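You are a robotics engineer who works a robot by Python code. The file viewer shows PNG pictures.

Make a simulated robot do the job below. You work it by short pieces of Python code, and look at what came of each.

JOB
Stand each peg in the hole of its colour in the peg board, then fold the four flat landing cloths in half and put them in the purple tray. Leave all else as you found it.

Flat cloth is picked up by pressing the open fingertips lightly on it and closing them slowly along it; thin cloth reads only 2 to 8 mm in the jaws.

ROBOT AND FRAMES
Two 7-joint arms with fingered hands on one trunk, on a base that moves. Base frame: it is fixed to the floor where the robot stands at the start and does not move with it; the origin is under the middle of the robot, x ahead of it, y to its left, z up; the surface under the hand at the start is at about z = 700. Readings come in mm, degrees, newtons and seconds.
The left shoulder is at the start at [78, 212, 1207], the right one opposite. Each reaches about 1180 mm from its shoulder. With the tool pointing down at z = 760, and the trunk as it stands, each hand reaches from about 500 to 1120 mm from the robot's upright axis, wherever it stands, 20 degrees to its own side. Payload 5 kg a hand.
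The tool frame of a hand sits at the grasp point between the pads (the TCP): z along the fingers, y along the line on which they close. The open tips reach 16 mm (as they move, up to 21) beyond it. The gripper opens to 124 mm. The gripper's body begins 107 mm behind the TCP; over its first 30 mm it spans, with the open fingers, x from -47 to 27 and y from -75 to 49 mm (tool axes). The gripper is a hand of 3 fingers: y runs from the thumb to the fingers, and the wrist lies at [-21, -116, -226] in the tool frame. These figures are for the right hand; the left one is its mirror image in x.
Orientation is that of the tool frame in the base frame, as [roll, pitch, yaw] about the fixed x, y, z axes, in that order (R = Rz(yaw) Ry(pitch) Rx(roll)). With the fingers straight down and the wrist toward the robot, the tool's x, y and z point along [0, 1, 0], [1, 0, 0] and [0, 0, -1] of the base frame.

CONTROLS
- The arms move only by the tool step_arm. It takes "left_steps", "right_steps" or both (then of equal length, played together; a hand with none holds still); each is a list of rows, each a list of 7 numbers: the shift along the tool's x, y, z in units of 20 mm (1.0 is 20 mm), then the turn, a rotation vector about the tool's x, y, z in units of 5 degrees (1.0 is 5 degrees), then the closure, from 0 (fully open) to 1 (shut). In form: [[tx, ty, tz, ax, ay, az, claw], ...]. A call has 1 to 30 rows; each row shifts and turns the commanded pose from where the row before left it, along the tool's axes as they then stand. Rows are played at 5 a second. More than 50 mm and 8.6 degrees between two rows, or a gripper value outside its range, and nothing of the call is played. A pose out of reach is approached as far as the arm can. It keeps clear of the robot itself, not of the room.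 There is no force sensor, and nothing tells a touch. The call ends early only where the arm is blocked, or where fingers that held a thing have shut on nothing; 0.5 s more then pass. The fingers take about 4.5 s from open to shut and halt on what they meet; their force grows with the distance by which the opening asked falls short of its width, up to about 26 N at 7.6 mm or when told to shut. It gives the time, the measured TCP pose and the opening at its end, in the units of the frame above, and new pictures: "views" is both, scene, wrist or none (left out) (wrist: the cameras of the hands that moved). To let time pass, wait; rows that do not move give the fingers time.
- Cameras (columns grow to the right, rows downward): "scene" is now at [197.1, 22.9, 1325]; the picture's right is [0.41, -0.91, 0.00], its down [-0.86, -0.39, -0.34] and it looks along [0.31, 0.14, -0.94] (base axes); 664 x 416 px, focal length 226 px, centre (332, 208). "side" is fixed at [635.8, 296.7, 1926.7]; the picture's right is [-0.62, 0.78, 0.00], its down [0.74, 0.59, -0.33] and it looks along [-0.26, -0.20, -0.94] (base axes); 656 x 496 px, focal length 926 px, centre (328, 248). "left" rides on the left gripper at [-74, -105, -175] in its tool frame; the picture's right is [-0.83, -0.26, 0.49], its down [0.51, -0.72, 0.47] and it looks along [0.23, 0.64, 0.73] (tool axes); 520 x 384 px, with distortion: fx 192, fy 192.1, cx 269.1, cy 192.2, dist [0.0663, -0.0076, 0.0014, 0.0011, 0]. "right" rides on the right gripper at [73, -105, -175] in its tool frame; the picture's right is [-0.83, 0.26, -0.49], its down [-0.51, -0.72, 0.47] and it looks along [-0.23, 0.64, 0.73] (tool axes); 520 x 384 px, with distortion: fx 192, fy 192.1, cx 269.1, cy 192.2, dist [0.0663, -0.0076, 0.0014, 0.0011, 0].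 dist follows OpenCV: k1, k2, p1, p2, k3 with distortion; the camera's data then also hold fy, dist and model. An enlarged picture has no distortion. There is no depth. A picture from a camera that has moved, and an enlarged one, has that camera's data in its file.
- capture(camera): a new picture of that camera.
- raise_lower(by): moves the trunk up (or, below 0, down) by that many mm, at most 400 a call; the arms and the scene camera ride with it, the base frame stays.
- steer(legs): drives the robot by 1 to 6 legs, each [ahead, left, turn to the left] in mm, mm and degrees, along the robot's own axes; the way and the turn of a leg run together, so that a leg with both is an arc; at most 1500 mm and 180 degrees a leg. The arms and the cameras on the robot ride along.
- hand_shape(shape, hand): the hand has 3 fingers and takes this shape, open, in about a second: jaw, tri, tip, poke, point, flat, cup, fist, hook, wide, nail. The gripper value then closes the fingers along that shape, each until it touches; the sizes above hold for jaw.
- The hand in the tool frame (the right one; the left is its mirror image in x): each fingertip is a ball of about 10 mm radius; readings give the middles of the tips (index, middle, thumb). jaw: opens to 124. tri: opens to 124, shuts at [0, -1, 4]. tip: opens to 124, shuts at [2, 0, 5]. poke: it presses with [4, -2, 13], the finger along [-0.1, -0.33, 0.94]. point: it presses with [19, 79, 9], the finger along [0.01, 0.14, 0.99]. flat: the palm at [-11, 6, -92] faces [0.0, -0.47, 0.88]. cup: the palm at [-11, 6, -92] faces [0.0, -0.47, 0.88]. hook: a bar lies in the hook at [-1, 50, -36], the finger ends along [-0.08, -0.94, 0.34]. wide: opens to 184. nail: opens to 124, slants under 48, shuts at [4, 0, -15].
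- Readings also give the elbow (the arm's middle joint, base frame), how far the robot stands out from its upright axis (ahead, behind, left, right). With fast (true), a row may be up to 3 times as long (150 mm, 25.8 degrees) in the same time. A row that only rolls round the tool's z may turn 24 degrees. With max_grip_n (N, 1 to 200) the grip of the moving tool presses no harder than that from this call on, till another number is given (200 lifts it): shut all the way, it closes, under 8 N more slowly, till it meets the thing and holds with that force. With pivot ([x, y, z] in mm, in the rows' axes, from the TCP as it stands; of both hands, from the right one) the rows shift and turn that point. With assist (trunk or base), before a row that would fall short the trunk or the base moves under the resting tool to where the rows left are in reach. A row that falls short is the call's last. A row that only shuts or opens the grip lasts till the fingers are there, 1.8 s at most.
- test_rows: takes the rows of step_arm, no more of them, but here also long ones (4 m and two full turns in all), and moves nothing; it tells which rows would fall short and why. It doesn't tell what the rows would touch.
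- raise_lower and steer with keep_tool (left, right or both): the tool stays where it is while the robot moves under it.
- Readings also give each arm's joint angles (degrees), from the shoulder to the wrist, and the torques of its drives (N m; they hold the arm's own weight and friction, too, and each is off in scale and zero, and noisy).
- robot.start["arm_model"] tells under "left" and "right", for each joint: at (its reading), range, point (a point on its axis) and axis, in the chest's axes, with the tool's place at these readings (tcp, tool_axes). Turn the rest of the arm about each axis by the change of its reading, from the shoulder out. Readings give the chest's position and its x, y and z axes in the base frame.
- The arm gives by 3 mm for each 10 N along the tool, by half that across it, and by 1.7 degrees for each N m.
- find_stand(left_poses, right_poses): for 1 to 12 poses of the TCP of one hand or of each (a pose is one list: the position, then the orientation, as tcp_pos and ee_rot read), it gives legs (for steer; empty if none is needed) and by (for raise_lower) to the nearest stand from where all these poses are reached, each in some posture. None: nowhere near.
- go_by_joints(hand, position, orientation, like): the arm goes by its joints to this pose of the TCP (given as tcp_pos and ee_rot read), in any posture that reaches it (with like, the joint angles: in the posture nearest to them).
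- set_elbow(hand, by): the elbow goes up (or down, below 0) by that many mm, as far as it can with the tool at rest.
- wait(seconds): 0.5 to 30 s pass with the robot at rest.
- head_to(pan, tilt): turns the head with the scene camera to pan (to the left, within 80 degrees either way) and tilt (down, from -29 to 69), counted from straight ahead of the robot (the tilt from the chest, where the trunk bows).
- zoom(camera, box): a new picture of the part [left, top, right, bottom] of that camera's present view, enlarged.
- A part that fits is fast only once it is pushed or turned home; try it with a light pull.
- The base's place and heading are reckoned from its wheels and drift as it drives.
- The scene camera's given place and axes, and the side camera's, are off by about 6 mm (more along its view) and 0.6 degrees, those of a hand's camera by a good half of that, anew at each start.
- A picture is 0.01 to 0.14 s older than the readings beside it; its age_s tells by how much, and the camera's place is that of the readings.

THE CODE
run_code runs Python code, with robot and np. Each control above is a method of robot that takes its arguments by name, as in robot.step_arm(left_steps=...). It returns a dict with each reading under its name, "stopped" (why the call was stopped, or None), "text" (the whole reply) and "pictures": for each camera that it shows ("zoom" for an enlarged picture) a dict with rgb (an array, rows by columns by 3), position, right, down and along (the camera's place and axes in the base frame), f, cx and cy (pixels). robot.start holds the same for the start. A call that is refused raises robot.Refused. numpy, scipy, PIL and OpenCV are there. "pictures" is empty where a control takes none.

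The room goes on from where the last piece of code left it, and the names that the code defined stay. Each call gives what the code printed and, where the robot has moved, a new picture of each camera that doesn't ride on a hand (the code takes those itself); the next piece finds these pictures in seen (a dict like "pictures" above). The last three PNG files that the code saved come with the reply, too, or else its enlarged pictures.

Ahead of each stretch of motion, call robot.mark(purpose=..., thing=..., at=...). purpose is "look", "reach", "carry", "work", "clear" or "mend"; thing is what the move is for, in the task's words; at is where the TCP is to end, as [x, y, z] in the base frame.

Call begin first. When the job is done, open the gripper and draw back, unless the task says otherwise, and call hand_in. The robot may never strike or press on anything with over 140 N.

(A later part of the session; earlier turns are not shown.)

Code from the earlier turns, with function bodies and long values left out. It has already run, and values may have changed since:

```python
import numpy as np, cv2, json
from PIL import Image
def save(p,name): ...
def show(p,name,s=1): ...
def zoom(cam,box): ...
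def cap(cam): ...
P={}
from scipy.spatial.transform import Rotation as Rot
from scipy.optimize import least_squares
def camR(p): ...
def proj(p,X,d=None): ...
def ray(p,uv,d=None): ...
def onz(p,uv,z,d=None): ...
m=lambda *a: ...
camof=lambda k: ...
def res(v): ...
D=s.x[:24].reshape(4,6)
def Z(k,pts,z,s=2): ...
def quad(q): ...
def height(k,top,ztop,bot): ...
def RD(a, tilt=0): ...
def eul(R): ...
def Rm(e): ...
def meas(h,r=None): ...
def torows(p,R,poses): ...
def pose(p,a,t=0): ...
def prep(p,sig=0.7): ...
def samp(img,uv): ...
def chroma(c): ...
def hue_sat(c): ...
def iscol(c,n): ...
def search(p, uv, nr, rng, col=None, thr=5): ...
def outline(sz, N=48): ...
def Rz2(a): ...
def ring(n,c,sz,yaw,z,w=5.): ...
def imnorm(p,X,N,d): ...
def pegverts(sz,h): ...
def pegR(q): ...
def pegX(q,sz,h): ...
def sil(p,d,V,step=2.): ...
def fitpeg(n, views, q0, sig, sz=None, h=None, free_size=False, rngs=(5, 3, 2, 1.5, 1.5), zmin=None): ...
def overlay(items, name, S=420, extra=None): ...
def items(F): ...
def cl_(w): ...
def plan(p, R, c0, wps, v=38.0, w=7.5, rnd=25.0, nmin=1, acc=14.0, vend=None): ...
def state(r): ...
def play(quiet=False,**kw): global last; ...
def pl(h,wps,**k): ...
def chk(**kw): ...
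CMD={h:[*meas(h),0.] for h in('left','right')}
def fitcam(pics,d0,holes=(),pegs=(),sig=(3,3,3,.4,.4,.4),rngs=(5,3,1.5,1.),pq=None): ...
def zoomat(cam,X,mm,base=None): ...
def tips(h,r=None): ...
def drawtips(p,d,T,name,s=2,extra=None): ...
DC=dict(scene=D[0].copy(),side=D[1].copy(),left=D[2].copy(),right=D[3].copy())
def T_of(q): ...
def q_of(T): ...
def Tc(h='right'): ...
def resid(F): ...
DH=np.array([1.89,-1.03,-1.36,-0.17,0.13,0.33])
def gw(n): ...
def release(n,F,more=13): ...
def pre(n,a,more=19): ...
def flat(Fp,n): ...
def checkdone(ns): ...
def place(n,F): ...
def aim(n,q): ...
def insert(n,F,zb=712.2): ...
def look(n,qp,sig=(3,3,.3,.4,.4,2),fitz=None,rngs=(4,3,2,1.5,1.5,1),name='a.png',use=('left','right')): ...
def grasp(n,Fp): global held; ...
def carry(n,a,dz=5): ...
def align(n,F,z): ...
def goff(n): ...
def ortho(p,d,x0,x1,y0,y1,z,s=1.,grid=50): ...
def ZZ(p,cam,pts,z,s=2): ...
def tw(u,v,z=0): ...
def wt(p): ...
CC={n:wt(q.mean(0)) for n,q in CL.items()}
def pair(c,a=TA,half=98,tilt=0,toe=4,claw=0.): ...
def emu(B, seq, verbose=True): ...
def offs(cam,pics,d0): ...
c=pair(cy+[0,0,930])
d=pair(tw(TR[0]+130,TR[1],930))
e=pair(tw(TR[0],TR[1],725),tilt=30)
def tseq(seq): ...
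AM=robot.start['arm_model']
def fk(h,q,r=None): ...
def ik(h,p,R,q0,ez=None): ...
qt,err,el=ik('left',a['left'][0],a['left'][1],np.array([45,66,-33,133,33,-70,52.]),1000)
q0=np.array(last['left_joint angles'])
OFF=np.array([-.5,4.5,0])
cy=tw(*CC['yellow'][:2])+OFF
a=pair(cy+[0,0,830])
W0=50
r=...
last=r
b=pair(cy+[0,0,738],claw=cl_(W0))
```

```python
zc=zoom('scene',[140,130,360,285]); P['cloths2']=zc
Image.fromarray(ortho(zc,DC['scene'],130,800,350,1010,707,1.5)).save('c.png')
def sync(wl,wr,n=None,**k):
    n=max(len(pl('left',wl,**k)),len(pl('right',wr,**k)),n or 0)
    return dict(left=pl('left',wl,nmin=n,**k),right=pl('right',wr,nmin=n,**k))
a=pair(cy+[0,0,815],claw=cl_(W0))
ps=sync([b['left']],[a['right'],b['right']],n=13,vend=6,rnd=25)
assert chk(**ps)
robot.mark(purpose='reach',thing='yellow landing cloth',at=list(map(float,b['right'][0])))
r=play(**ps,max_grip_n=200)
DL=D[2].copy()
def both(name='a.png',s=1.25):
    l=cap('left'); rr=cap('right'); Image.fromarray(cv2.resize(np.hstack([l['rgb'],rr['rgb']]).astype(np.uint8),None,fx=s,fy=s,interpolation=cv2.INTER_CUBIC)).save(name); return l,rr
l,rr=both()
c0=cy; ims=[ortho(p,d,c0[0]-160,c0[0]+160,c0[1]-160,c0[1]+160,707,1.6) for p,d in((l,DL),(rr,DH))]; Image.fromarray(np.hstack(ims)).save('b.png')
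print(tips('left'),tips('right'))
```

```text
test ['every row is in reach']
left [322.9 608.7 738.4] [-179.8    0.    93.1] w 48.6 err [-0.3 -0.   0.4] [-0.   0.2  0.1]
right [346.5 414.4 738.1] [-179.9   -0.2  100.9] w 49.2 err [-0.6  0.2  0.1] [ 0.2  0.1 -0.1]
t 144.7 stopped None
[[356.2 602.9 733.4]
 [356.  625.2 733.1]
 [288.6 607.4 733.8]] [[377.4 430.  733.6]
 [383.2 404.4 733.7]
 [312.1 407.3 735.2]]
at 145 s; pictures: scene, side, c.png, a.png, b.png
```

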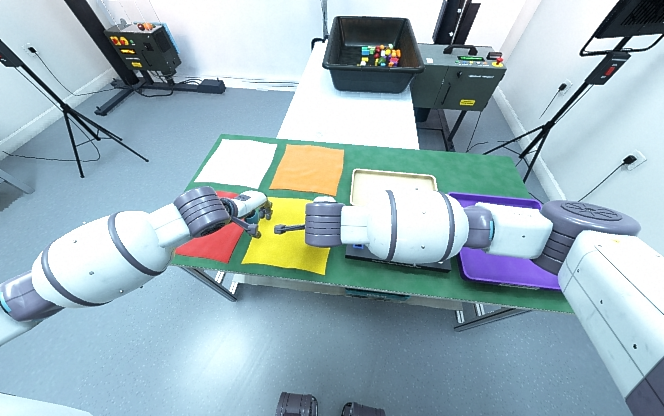

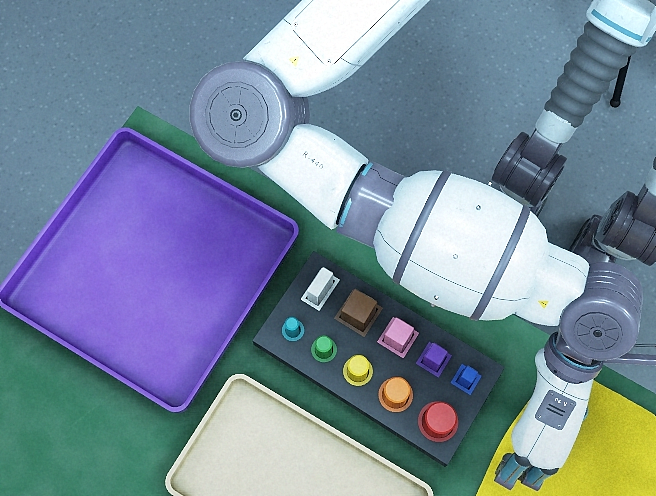

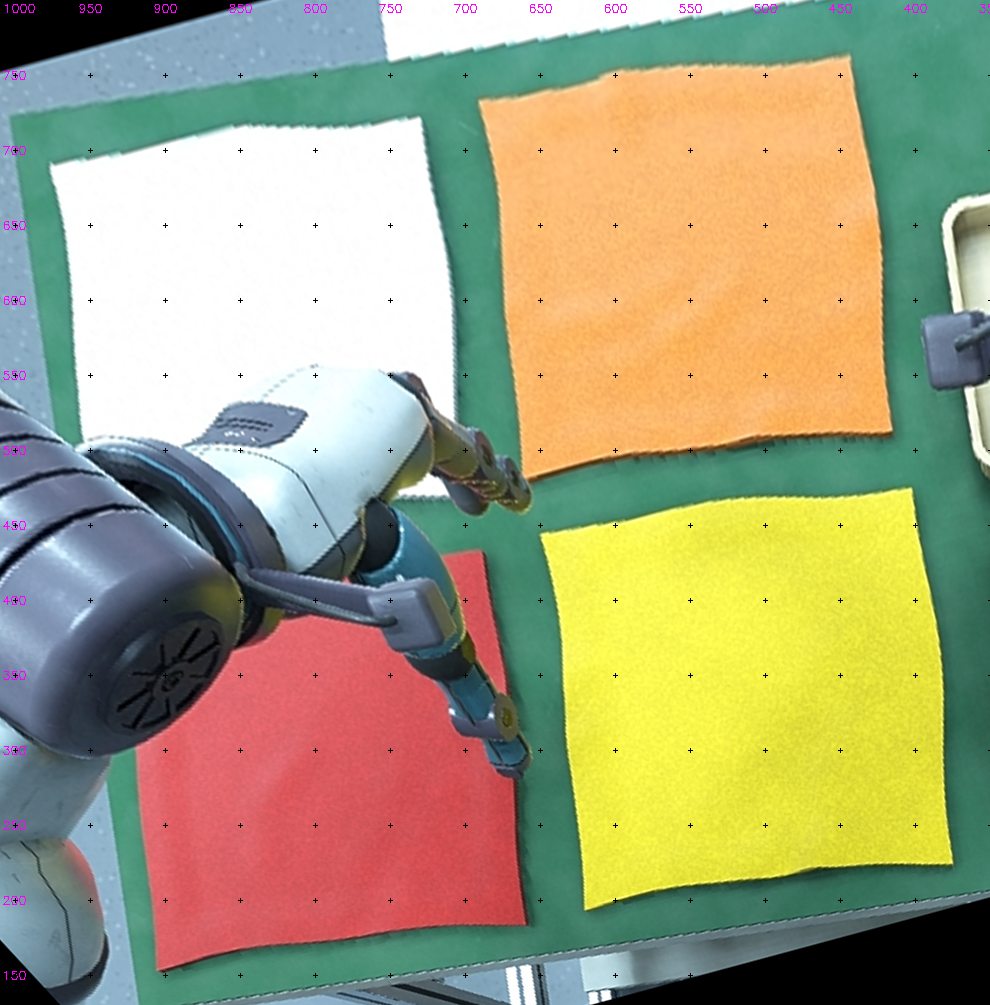

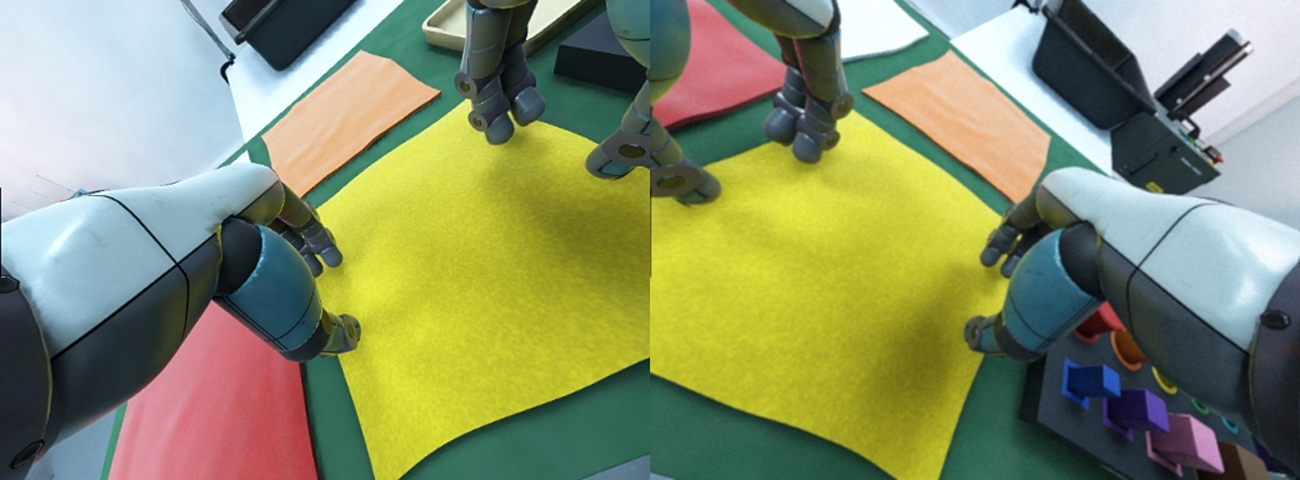

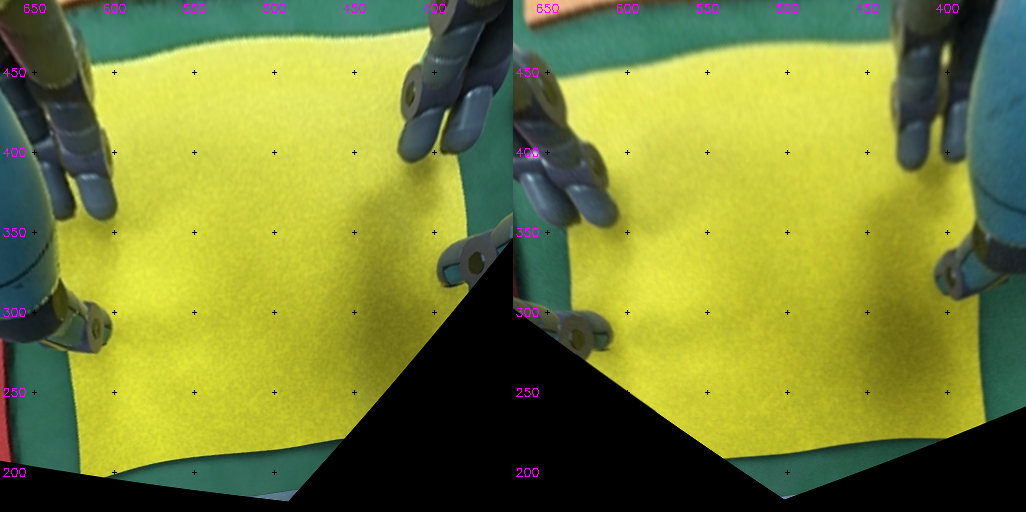

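```python
def zto(zl,zr,**k):
    w={h:[(np.r_[CMD[h][0][:2],z],CMD[h][1],CMD[h][2])] for h,z in(('left',zl),('right',zr))}
    r=play(**sync(w['left'],w['right'],**k)); print(tips('left')[:,2],tips('right')[:,2],r['left_fingertips'],r['right_fingertips']); return r
for h in CMD: CMD[h][0]=CMD[h][0]
cy=cy+[1,0,0]
b=pair(cy+[0,0,718.5],claw=cl_(W0))
print(last['left_joint torques'],last['right_joint torques'])
r=play(**sync([b['left']],[b['right']],n=4,vend=3)); print(tips('left')[:,2],tips('right')[:,2],r['left_fingertips'],r['right_fingertips'])
print(last['left_joint torques'],last['right_joint torques'])
DC['left']=DL; DC['right']=DH
za=zoomat('left',CMD['right'][0],60); zb_=zoomat('right',CMD['left'][0],60); show(za,'a.png',2); show(zb_,'b.png',2)
```

```text
[16.4, 22.54, 13.14, 10.38, -0.72, 0.92, 0.15] [48.99, -1.16, 17.32, 6.83, -1.38, 0.25, 0.09]
left [324.3 609.3 721.8] [179.9  -0.1  93.1] w 49.7 err [0.1 0.6 3.3] [ 0.1 -0.1  0.1]
right [347.6 414.2 720.2] [179.9  -0.2 100.9] w 49.7 err [-0.5 -0.   1.7] [ 0.2 -0.1 -0.1]
t 145.9 stopped None
[716.6 718.1 718.2] [715.8 715.6 717.1] [[-8.2, 33.8, 5.2], [14.6, 34.2, 3.8], [0.7, -36.9, 3.5]] [[9.5, 33.3, 4.5], [-16.1, 34.0, 4.6], [-0.5, -35.1, 3.0]]
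[13.49, 21.68, 10.33, 8.66, -0.27, 0.67, 0.05] [45.93, -0.09, 15.42, 8.29, -0.86, 0.32, -0.03]
at 146 s; pictures: scene, side, a.png, b.png
```

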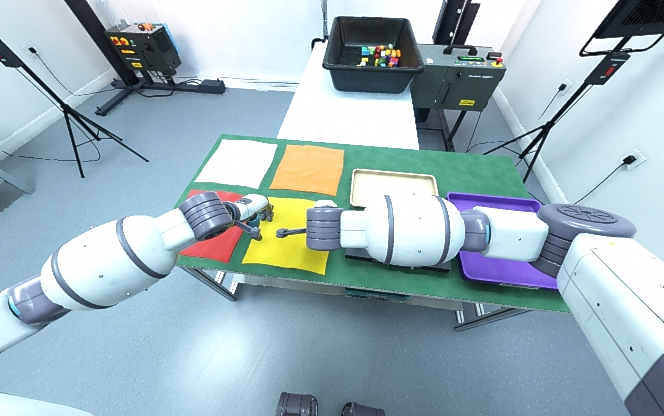

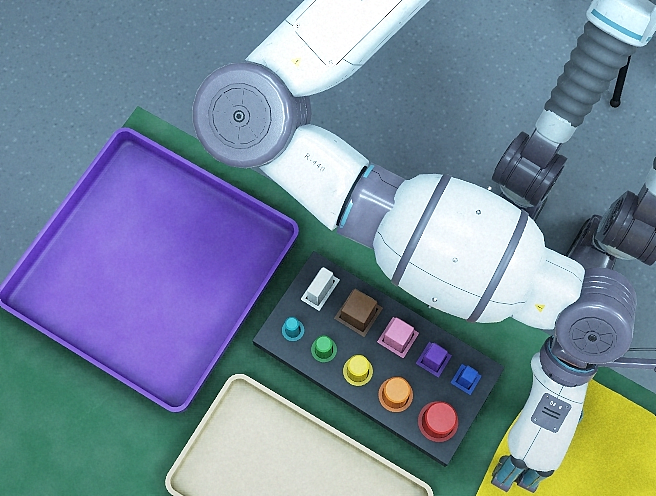

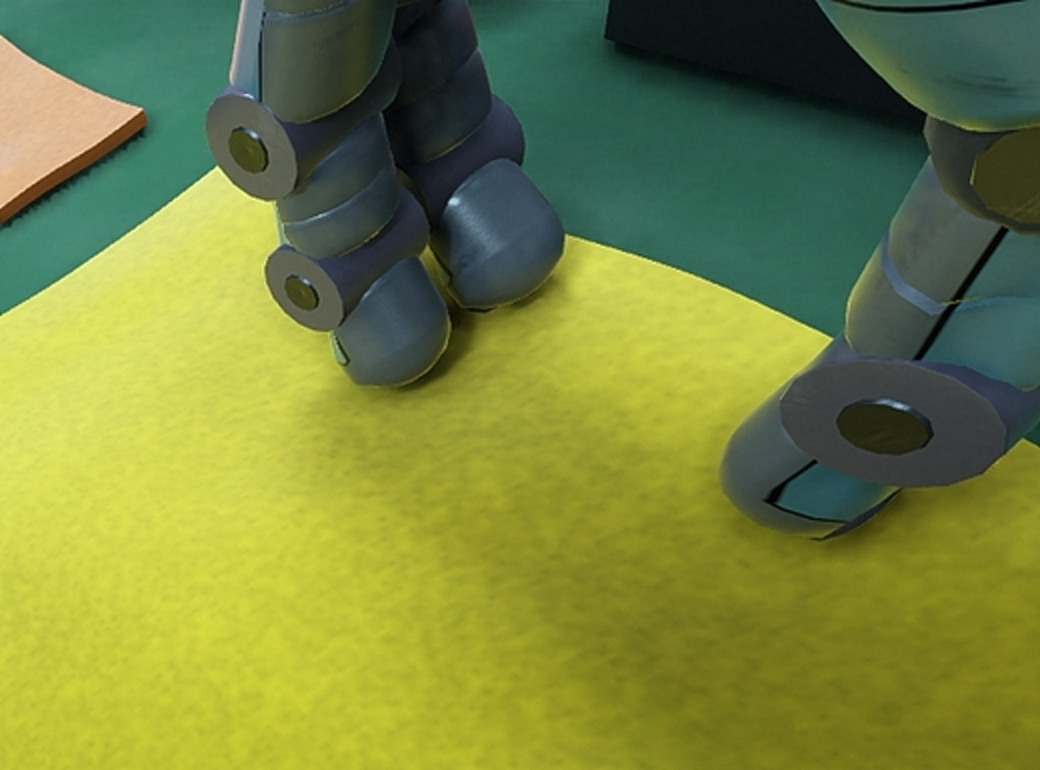

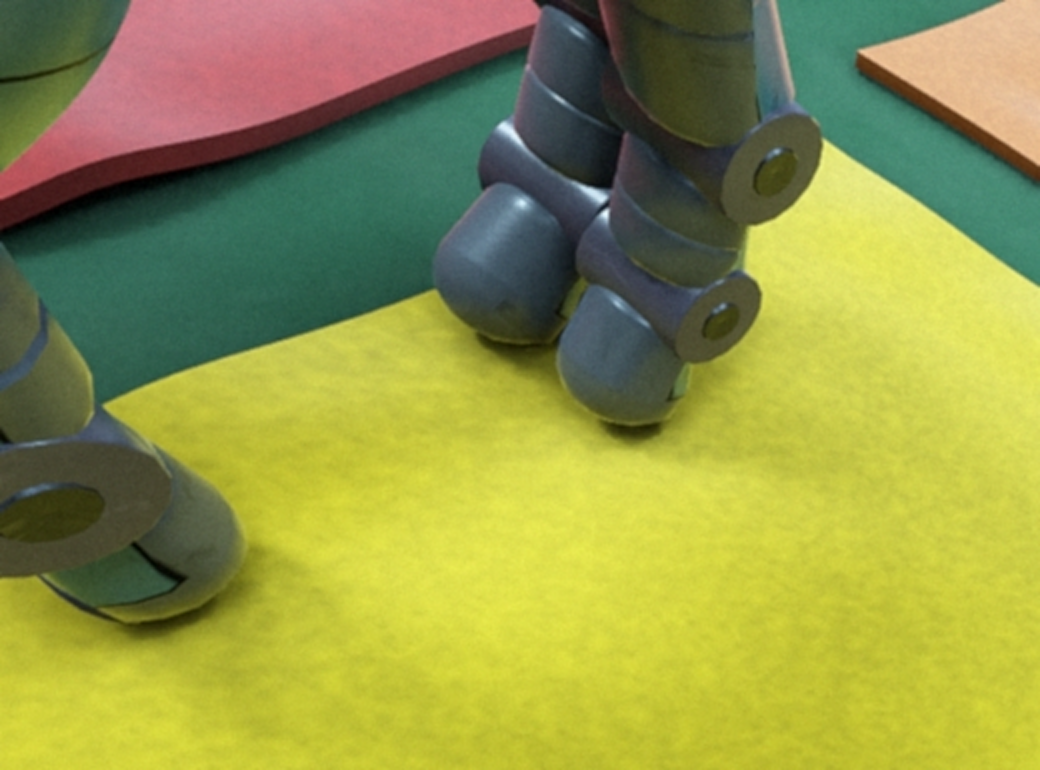

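```python
def pinch(zl,zr,n=13):
    ps={}
    for h,z in(('left',zl),('right',zr)):
        p,R,c=CMD[h]; ps[h]=[(np.r_[p[:2],z],R,float(cc)) for cc in np.linspace(c,1,n+1)[1:]]+[(np.r_[p[:2],z],R,1.)]
    r=play(**ps); print(r['left_fingertips'],r['right_fingertips']); return r
robot.mark(purpose='work',thing='yellow landing cloth',at=list(map(float,CMD['right'][0])))
pinch(719.5,718.3)
l,rr=both()
za=zoomat('left',CMD['right'][0],70); show(za,'b.png',2)
```

```text
left [324.2 608.4 721.8] [180.    0.1  93.1] w 6.3 err [ 0.  -0.3  2.3] [-0.1 -0.   0.1]
right [347.4 415.1 720.2] [180.   -0.1 101.1] w 10.2 err [-0.7  0.9  1.9] [0.1 0.  0.1]
t 150.5 stopped None
[[-7.0, 12.4, 5.4], [16.3, 8.8, 2.9], [-1.4, -9.0, 1.6]] [[7.0, 12.4, 4.0], [-16.3, 13.1, 4.3], [0.5, -9.2, 1.7]]
at 151 s; pictures: scene, side, a.png, b.png
```

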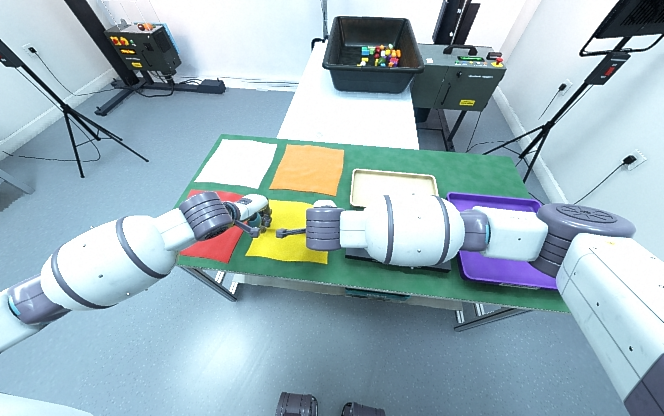

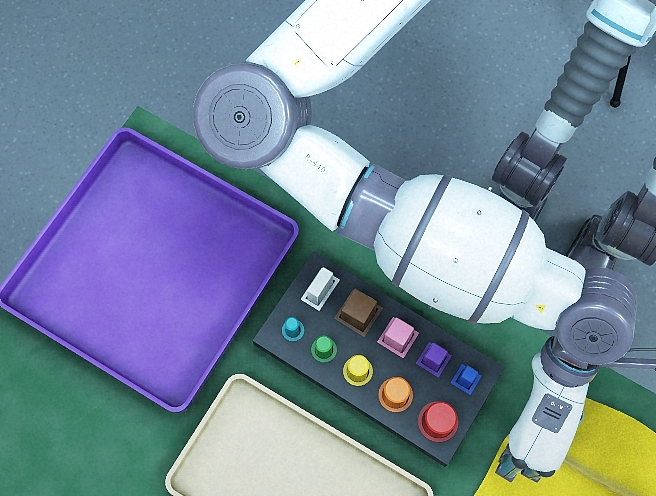

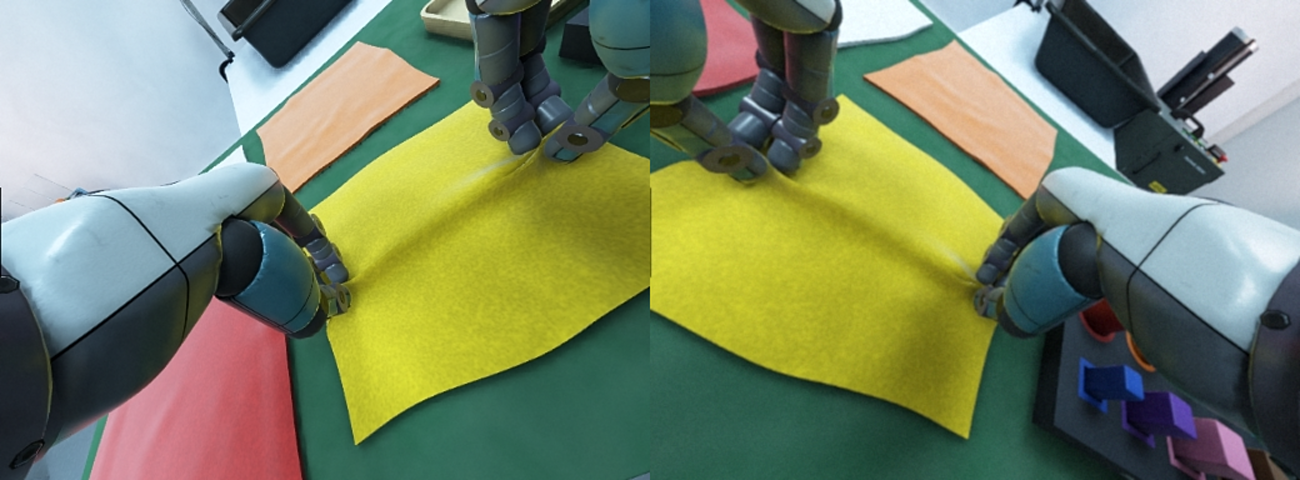

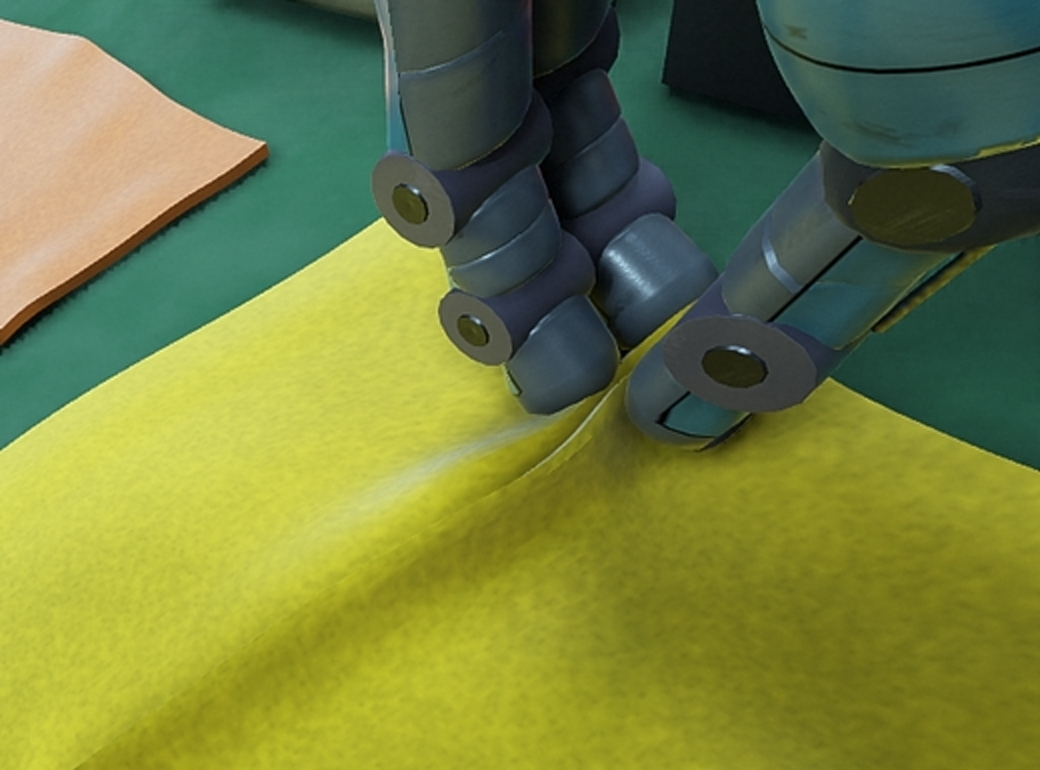

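```python
ims=[ortho(p,d,c0[0]-160,c0[0]+160,c0[1]-160,c0[1]+160,707,1.6) for p,d in((l,DL),(rr,DH))]; Image.fromarray(np.hstack(ims)).save('b.png')
def pairpath(wps,**k):
    # wps: list of pair dicts
    return sync([w['left'] for w in wps],[w['right'] for w in wps],**k)
up=pair(cy+[0,0,875],claw=1.)
robot.mark(purpose='work',thing='yellow landing cloth',at=list(map(float,up['right'][0])))
r=play(**pairpath([up],v=16,acc=4,vend=6))
l,rr=both()
show(zoom('scene',[200,160,380,290]),'c.png',1.5)
```

```text
left [323.7 608.9 874.8] [-179.9    0.    93.1] w 0.0 err [-0.5  0.2 -0.2] [-0.   0.1  0.1]
right [347.6 414.7 875.6] [179.8   0.2 100.9] w 9.9 err [-0.5  0.5  0.6] [-0.2 -0.2 -0.1]
t 153.4 stopped None
at 155 s; pictures: scene, side, b.png, a.png, c.png
```

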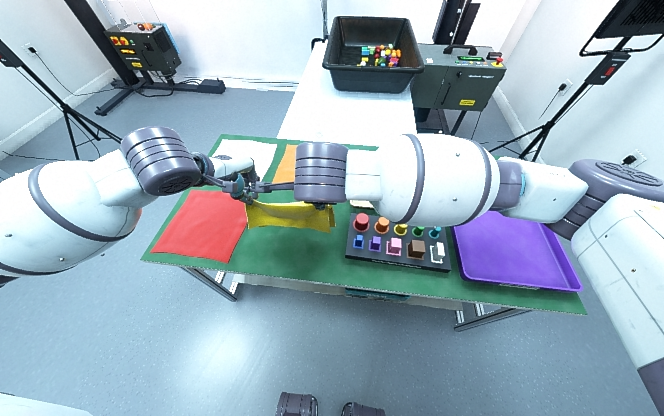

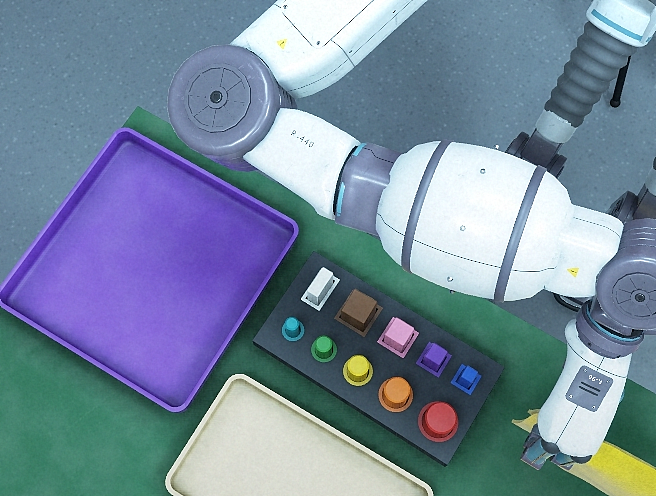

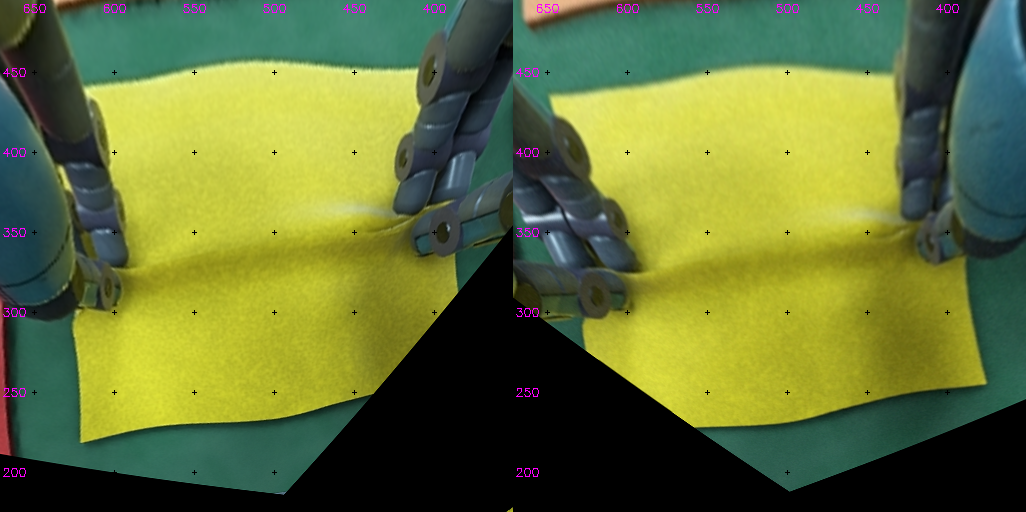

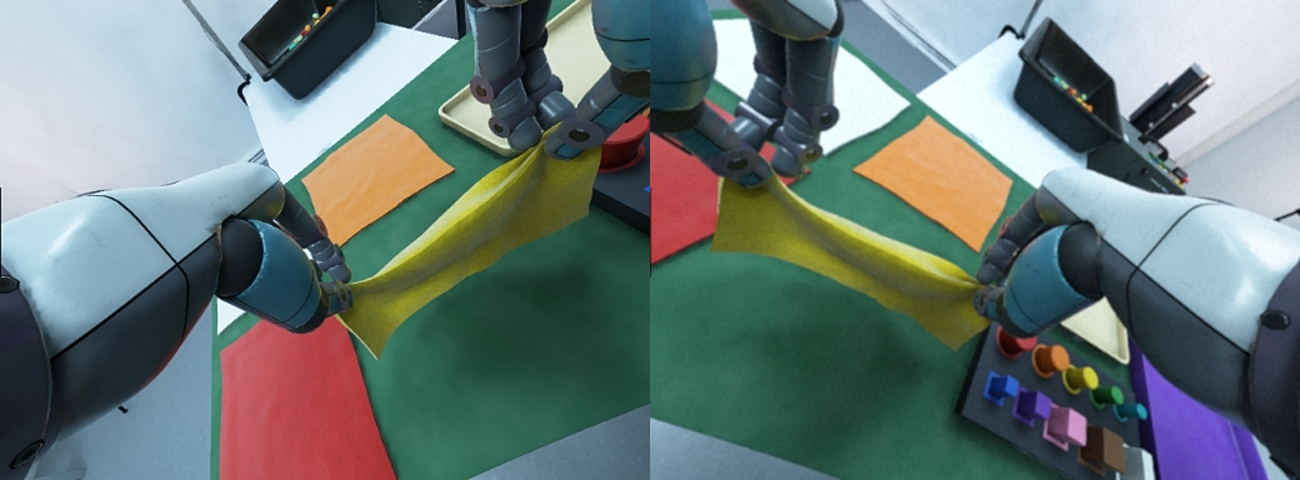

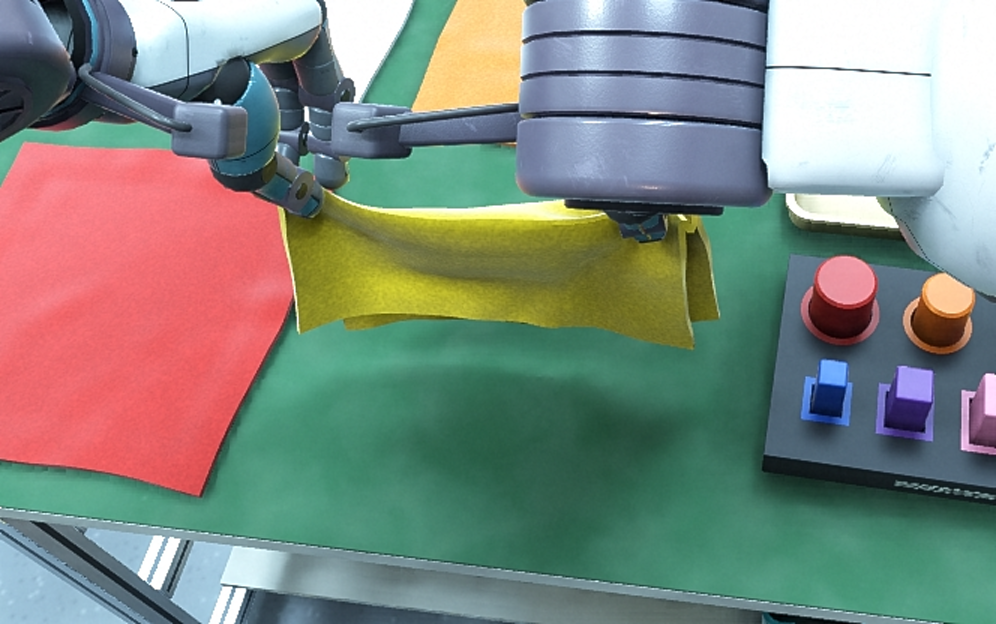

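```python
zb_=zoomat('right',CMD['left'][0]+[0,0,-40],90); show(zb_,'a.png',2)
za=zoomat('left',CMD['right'][0]+[0,0,-40],90); show(za,'b.png',2)
sc=zoom('scene',[200,160,380,290]); show(sc,'c.png',1.5)
print(last['left_fingertips'],last['right_fingertips'])
def tri(*a):
    A=np.zeros((3,3));b=np.zeros(3)
    for p,d,uv in a:
        c,v=ray(p,uv,d); v=v[0]/np.linalg.norm(v[0]); M=np.eye(3)-np.outer(v,v); A+=M;b+=M@c
    return np.linalg.solve(A,b)
print('near-left corner',tri((l,DL,np.array([378,359])/1.25),(rr,DH,np.array([711-650,251])/1.25)))
print('near-right corner',tri((l,DL,np.array([590,214])/1.25),(rr,DH,np.array([955-650,351])/1.25)))
```

```text
[[-10.1, 12.1, 6.0], [14.9, 5.6, 1.9], [-3.9, -8.6, 2.8]] [[7.0, 12.4, 4.0], [-16.3, 13.1, 4.3], [-0.5, -9.3, 2.5]]
near-left corner [277.6 620.4 766.7]
near-right corner [322.6 388.9 785.5]
at 155 s; pictures: a.png, b.png, c.png
```

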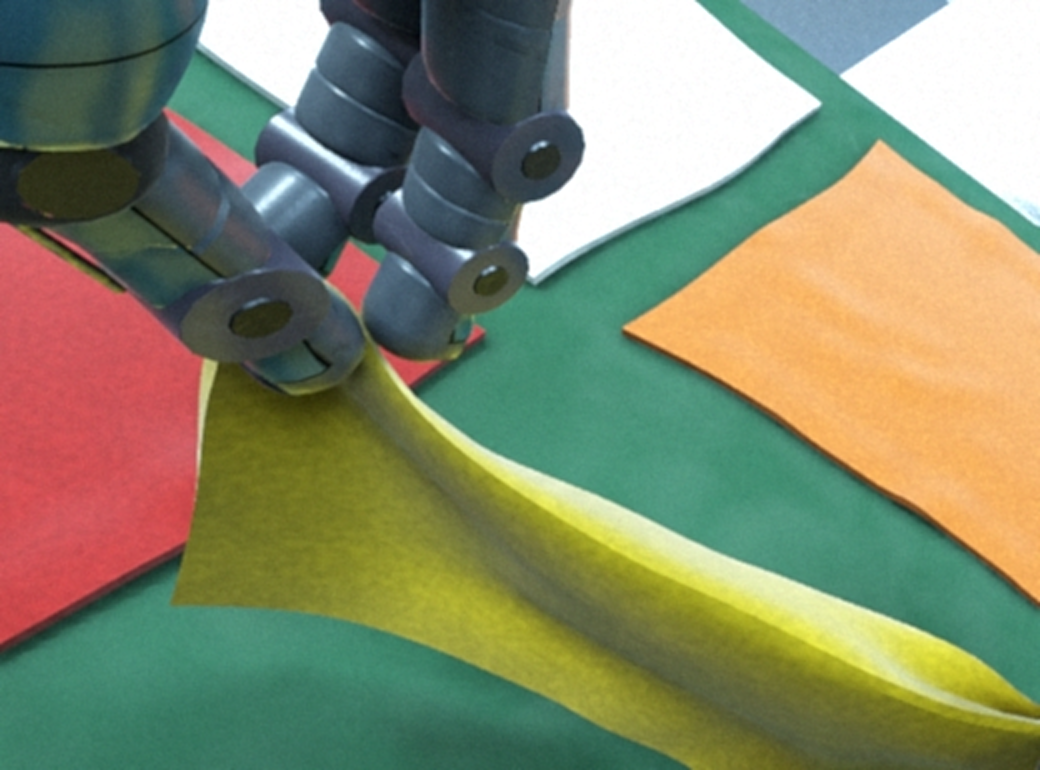

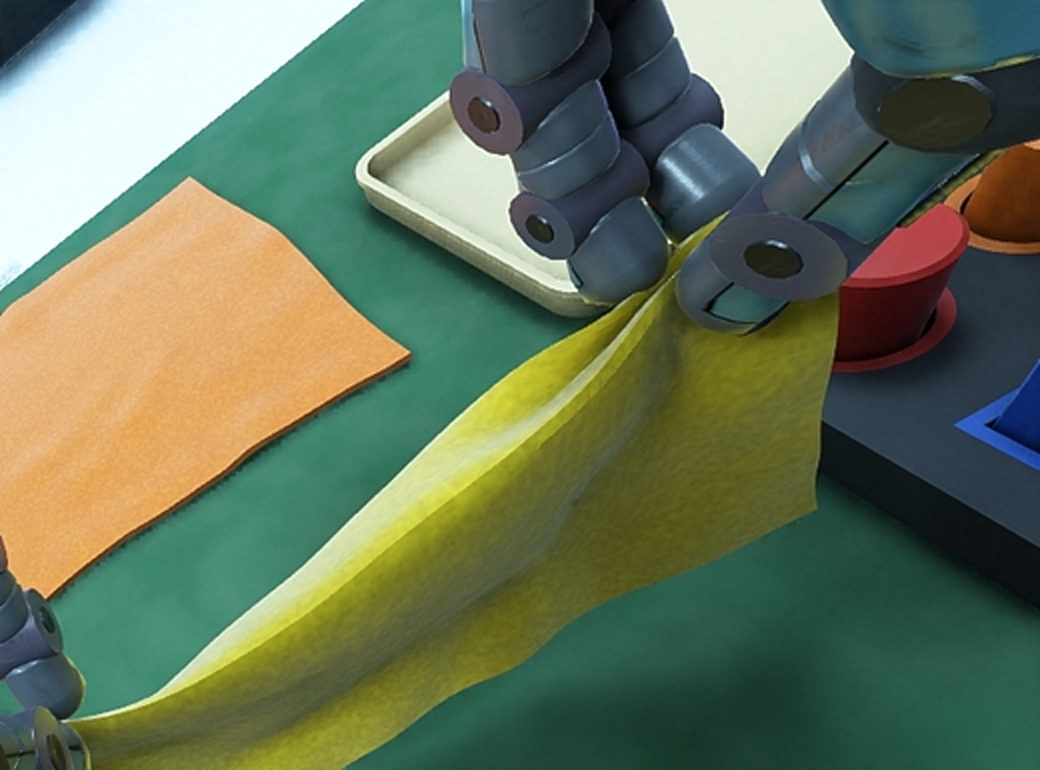

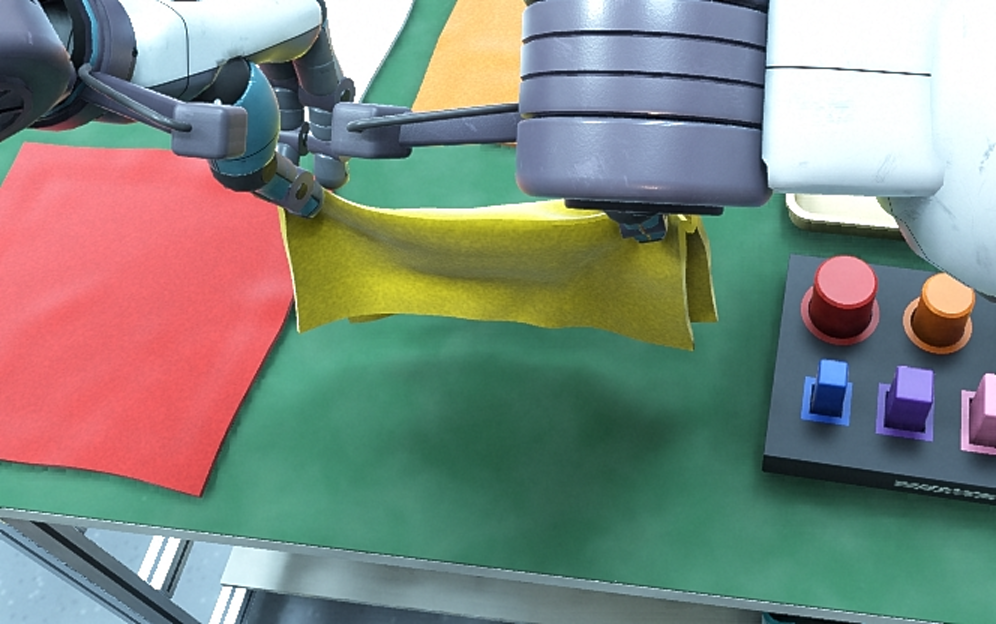

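```python
TT=wt(np.r_[478,-132,0]+OFF); print(TT); cyt=wt(cy)
def pt_(u,v,z,tilt=0,claw=1.,**k): return pair(tw(u,v,z),tilt=tilt,claw=claw,**k)
wps=[pt_(cyt[0]+25,cyt[1]-25,935),pt_(540,-90,935,10),pt_(555,TT[1],905,15),pt_(555,TT[1],855,18)]
ps=pairpath(wps,v=34,acc=7,vend=7,rnd=35); print(len(ps['left']))
lay=[pt_(520,TT[1],803,18),pt_(470,TT[1],780,14),pt_(410,TT[1],756,6),pt_(355,TT[1],738,-5)]
print(tseq(wps+lay))
assert chk(**ps)
robot.mark(purpose='carry',thing='yellow landing cloth',at=list(map(float,lay[-1]['right'][0])))
r=play(**ps); print(r['left_joint angles'],r['right_joint angles'])
l,rr=both(); show(zoom('side',[0,110,320,430]),'b.png',1.5)
```

```text
[ 458.4 -184.7    0. ]
27
every row is in reach
test ['every row is in reach']
left [561.5 -18.8 855.6] [162.1  -1.2  93.3] w 0.0 err [ 0.1 -0.3  0.6] [-0.   0.1  0.1]
right [ 585.  -212.6  855.5] [161.9   1.3 100.8] w 8.7 err [-0.3  0.4  0.5] [-0.  -0.2 -0. ]
t 161.2 stopped None
[98.8, -9.3, -89.2, 80.9, 14.2, -87.9, 86.1] [90.3, 86.4, -80.4, 102.9, 47.6, -20.7, 41.2]
at 163 s; pictures: scene, side, a.png, b.png
```

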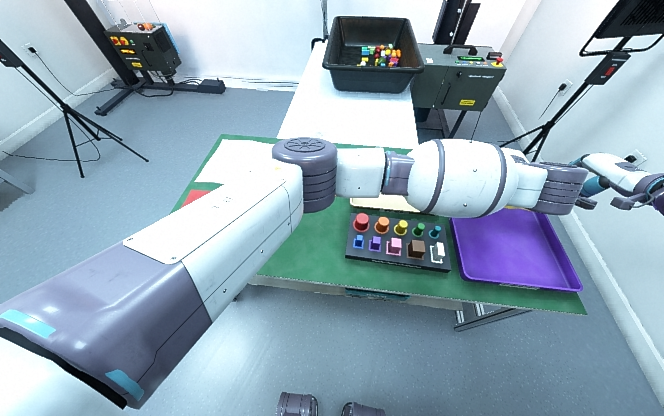

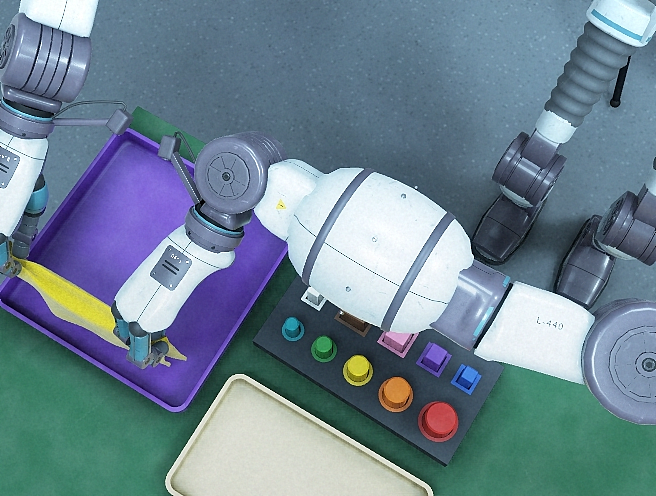

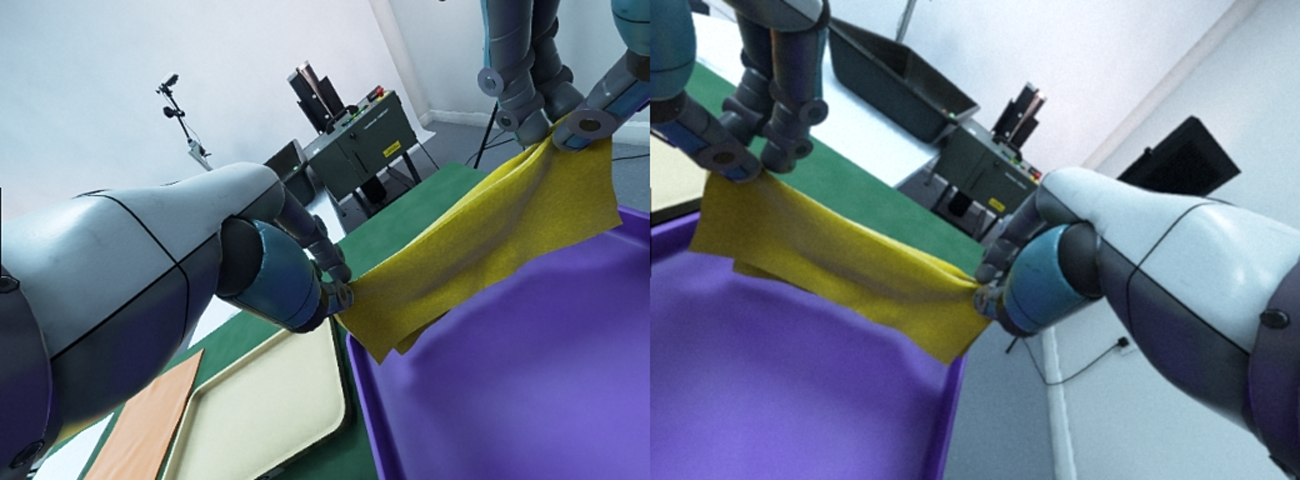

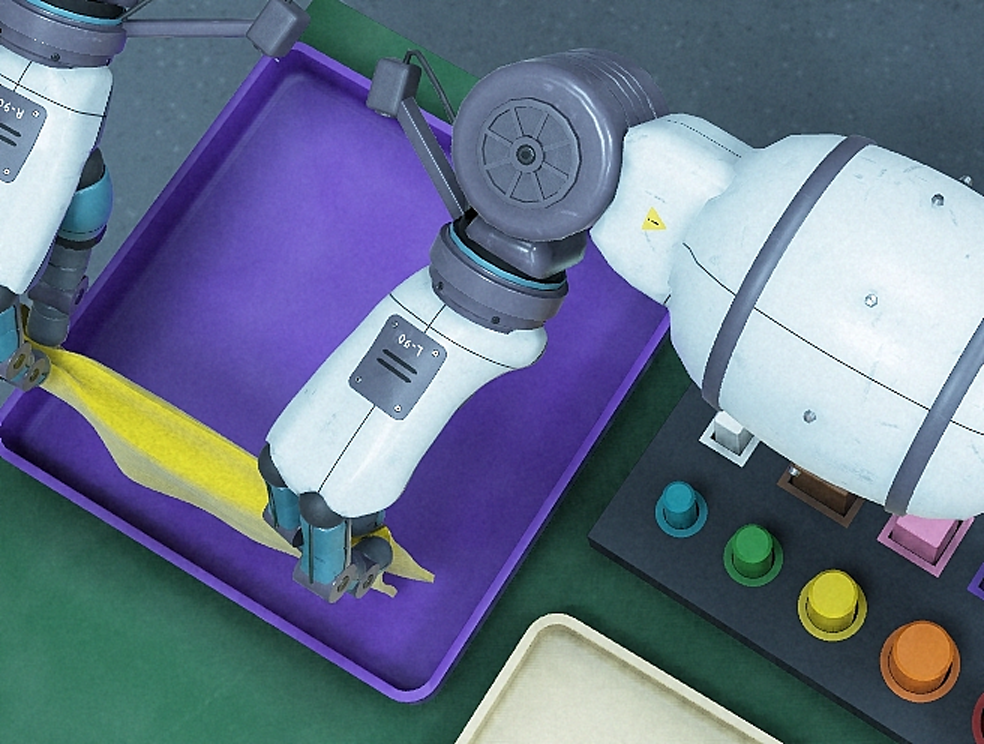

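```python
print('near-left',wt(tri((l,DL,np.array([380,364])/1.25),(rr,DH,np.array([690-650,252])/1.25))))
print('near-right',wt(tri((l,DL,np.array([621,225])/1.25),(rr,DH,np.array([949-650,363])/1.25))))
print('far-left',wt(tri((l,DL,np.array([402,355])/1.25),(rr,DH,np.array([733-650,271])/1.25))))
vv=TT[1]+2
lay=[pt_(548,vv,828,18),pt_(520,vv,803,18),pt_(470,vv,780,14),pt_(410,vv,756,6),pt_(358,vv,738,-4)]
ps=pairpath(lay,v=16,acc=5,vend=5,rnd=15); print(len(ps['left']))
assert chk(**ps)
r=play(**ps); print(r['left_joint angles'],r['right_joint angles'])
l,rr=both(); zs=zoom('side',[0,110,320,430]); show(zs,'b.png',1.5)
```

```text
near-left [520.6 -81.1 770.4]
near-right [ 528.1 -295.9  777.1]
far-left [533.6 -97.7 746.5]
18
test ['every row is in reach']
left [365.3 -40.  738.5] [-175.9    0.4   92.9] w 0.0 err [-0.4  0.5  0.5] [-0.1  0.1 -0.1]
right [ 390.2 -234.4  738.6] [-176.4   -0.3  100.8] w 4.7 err [0.7 0.6 0.6] [ 0.1 -0.4 -0.2]
t 166.8 stopped None
[86.0, -8.9, -90.0, 91.3, 23.7, -96.6, 90.7] [75.2, 95.5, -80.3, 112.7, 58.0, -26.1, 33.8]
at 167 s; pictures: scene, side, a.png, b.png
```

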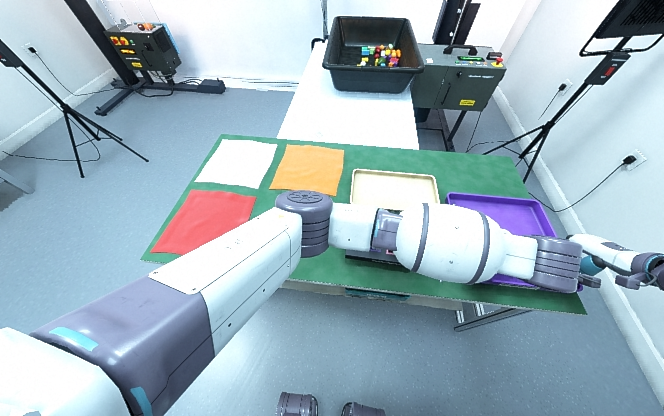

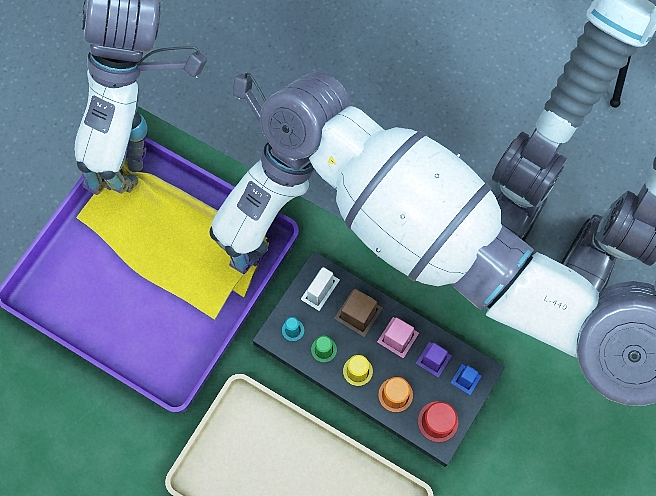

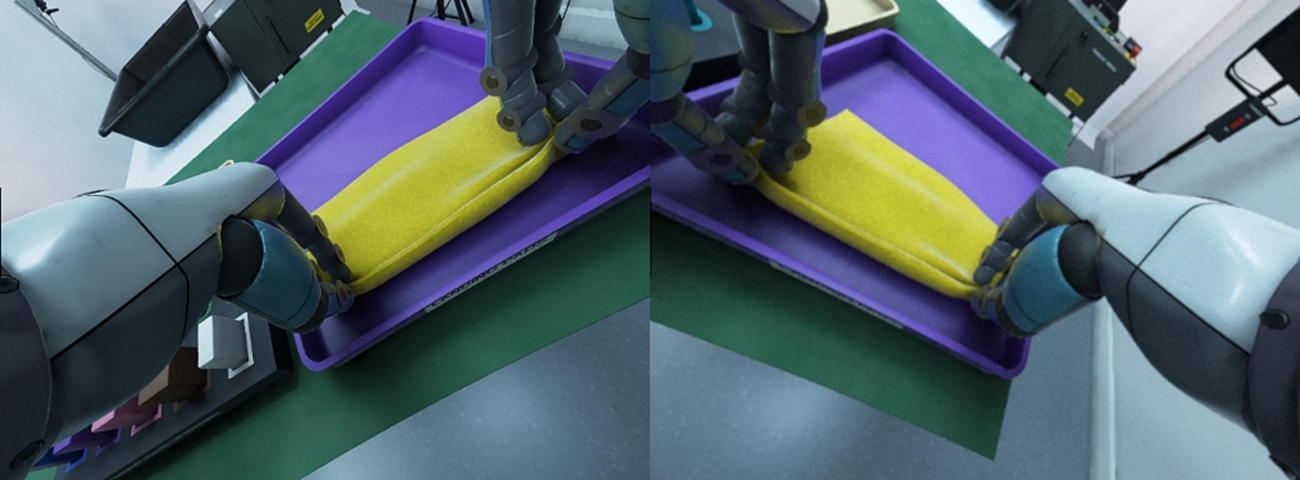

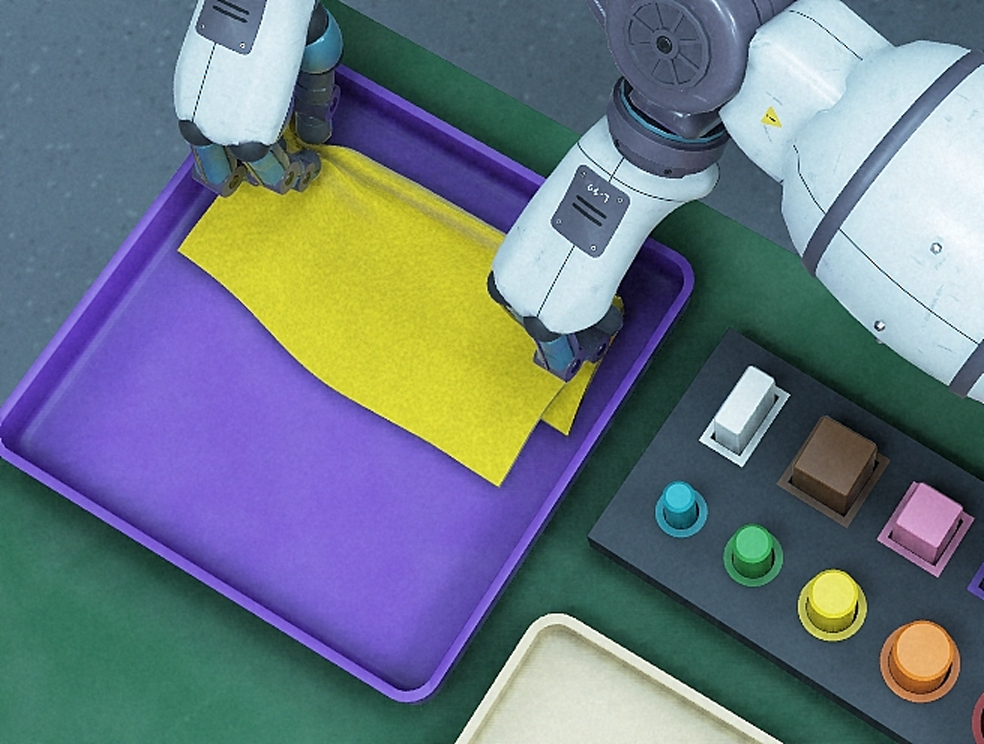

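```python
for nm,uv,z in(('top-left',(499,486),712),('bottom-left',(567,435),711),('top-right',(178,249),712),('top-mid',(330,385),712)):
    print(nm,wt(onz(zs,np.array(uv)/1.5,z,DC['side'])[0]+OFF))
show(zoomat('left',CMD['right'][0]+[30,0,-15],80),'a.png',2); show(zoomat('right',CMD['left'][0]+[30,0,-15],80),'b.png',2)
show(zoom('side',[50,150,280,340]),'c.png',2)
```

```text
top-left [473.5 -72.8 712. ]
bottom-left [426.7 -56.5 711. ]
top-right [ 453.5 -320.5  712. ]
top-mid [ 475.2 -192.3  712. ]
at 167 s; pictures: a.png, b.png, c.png
```

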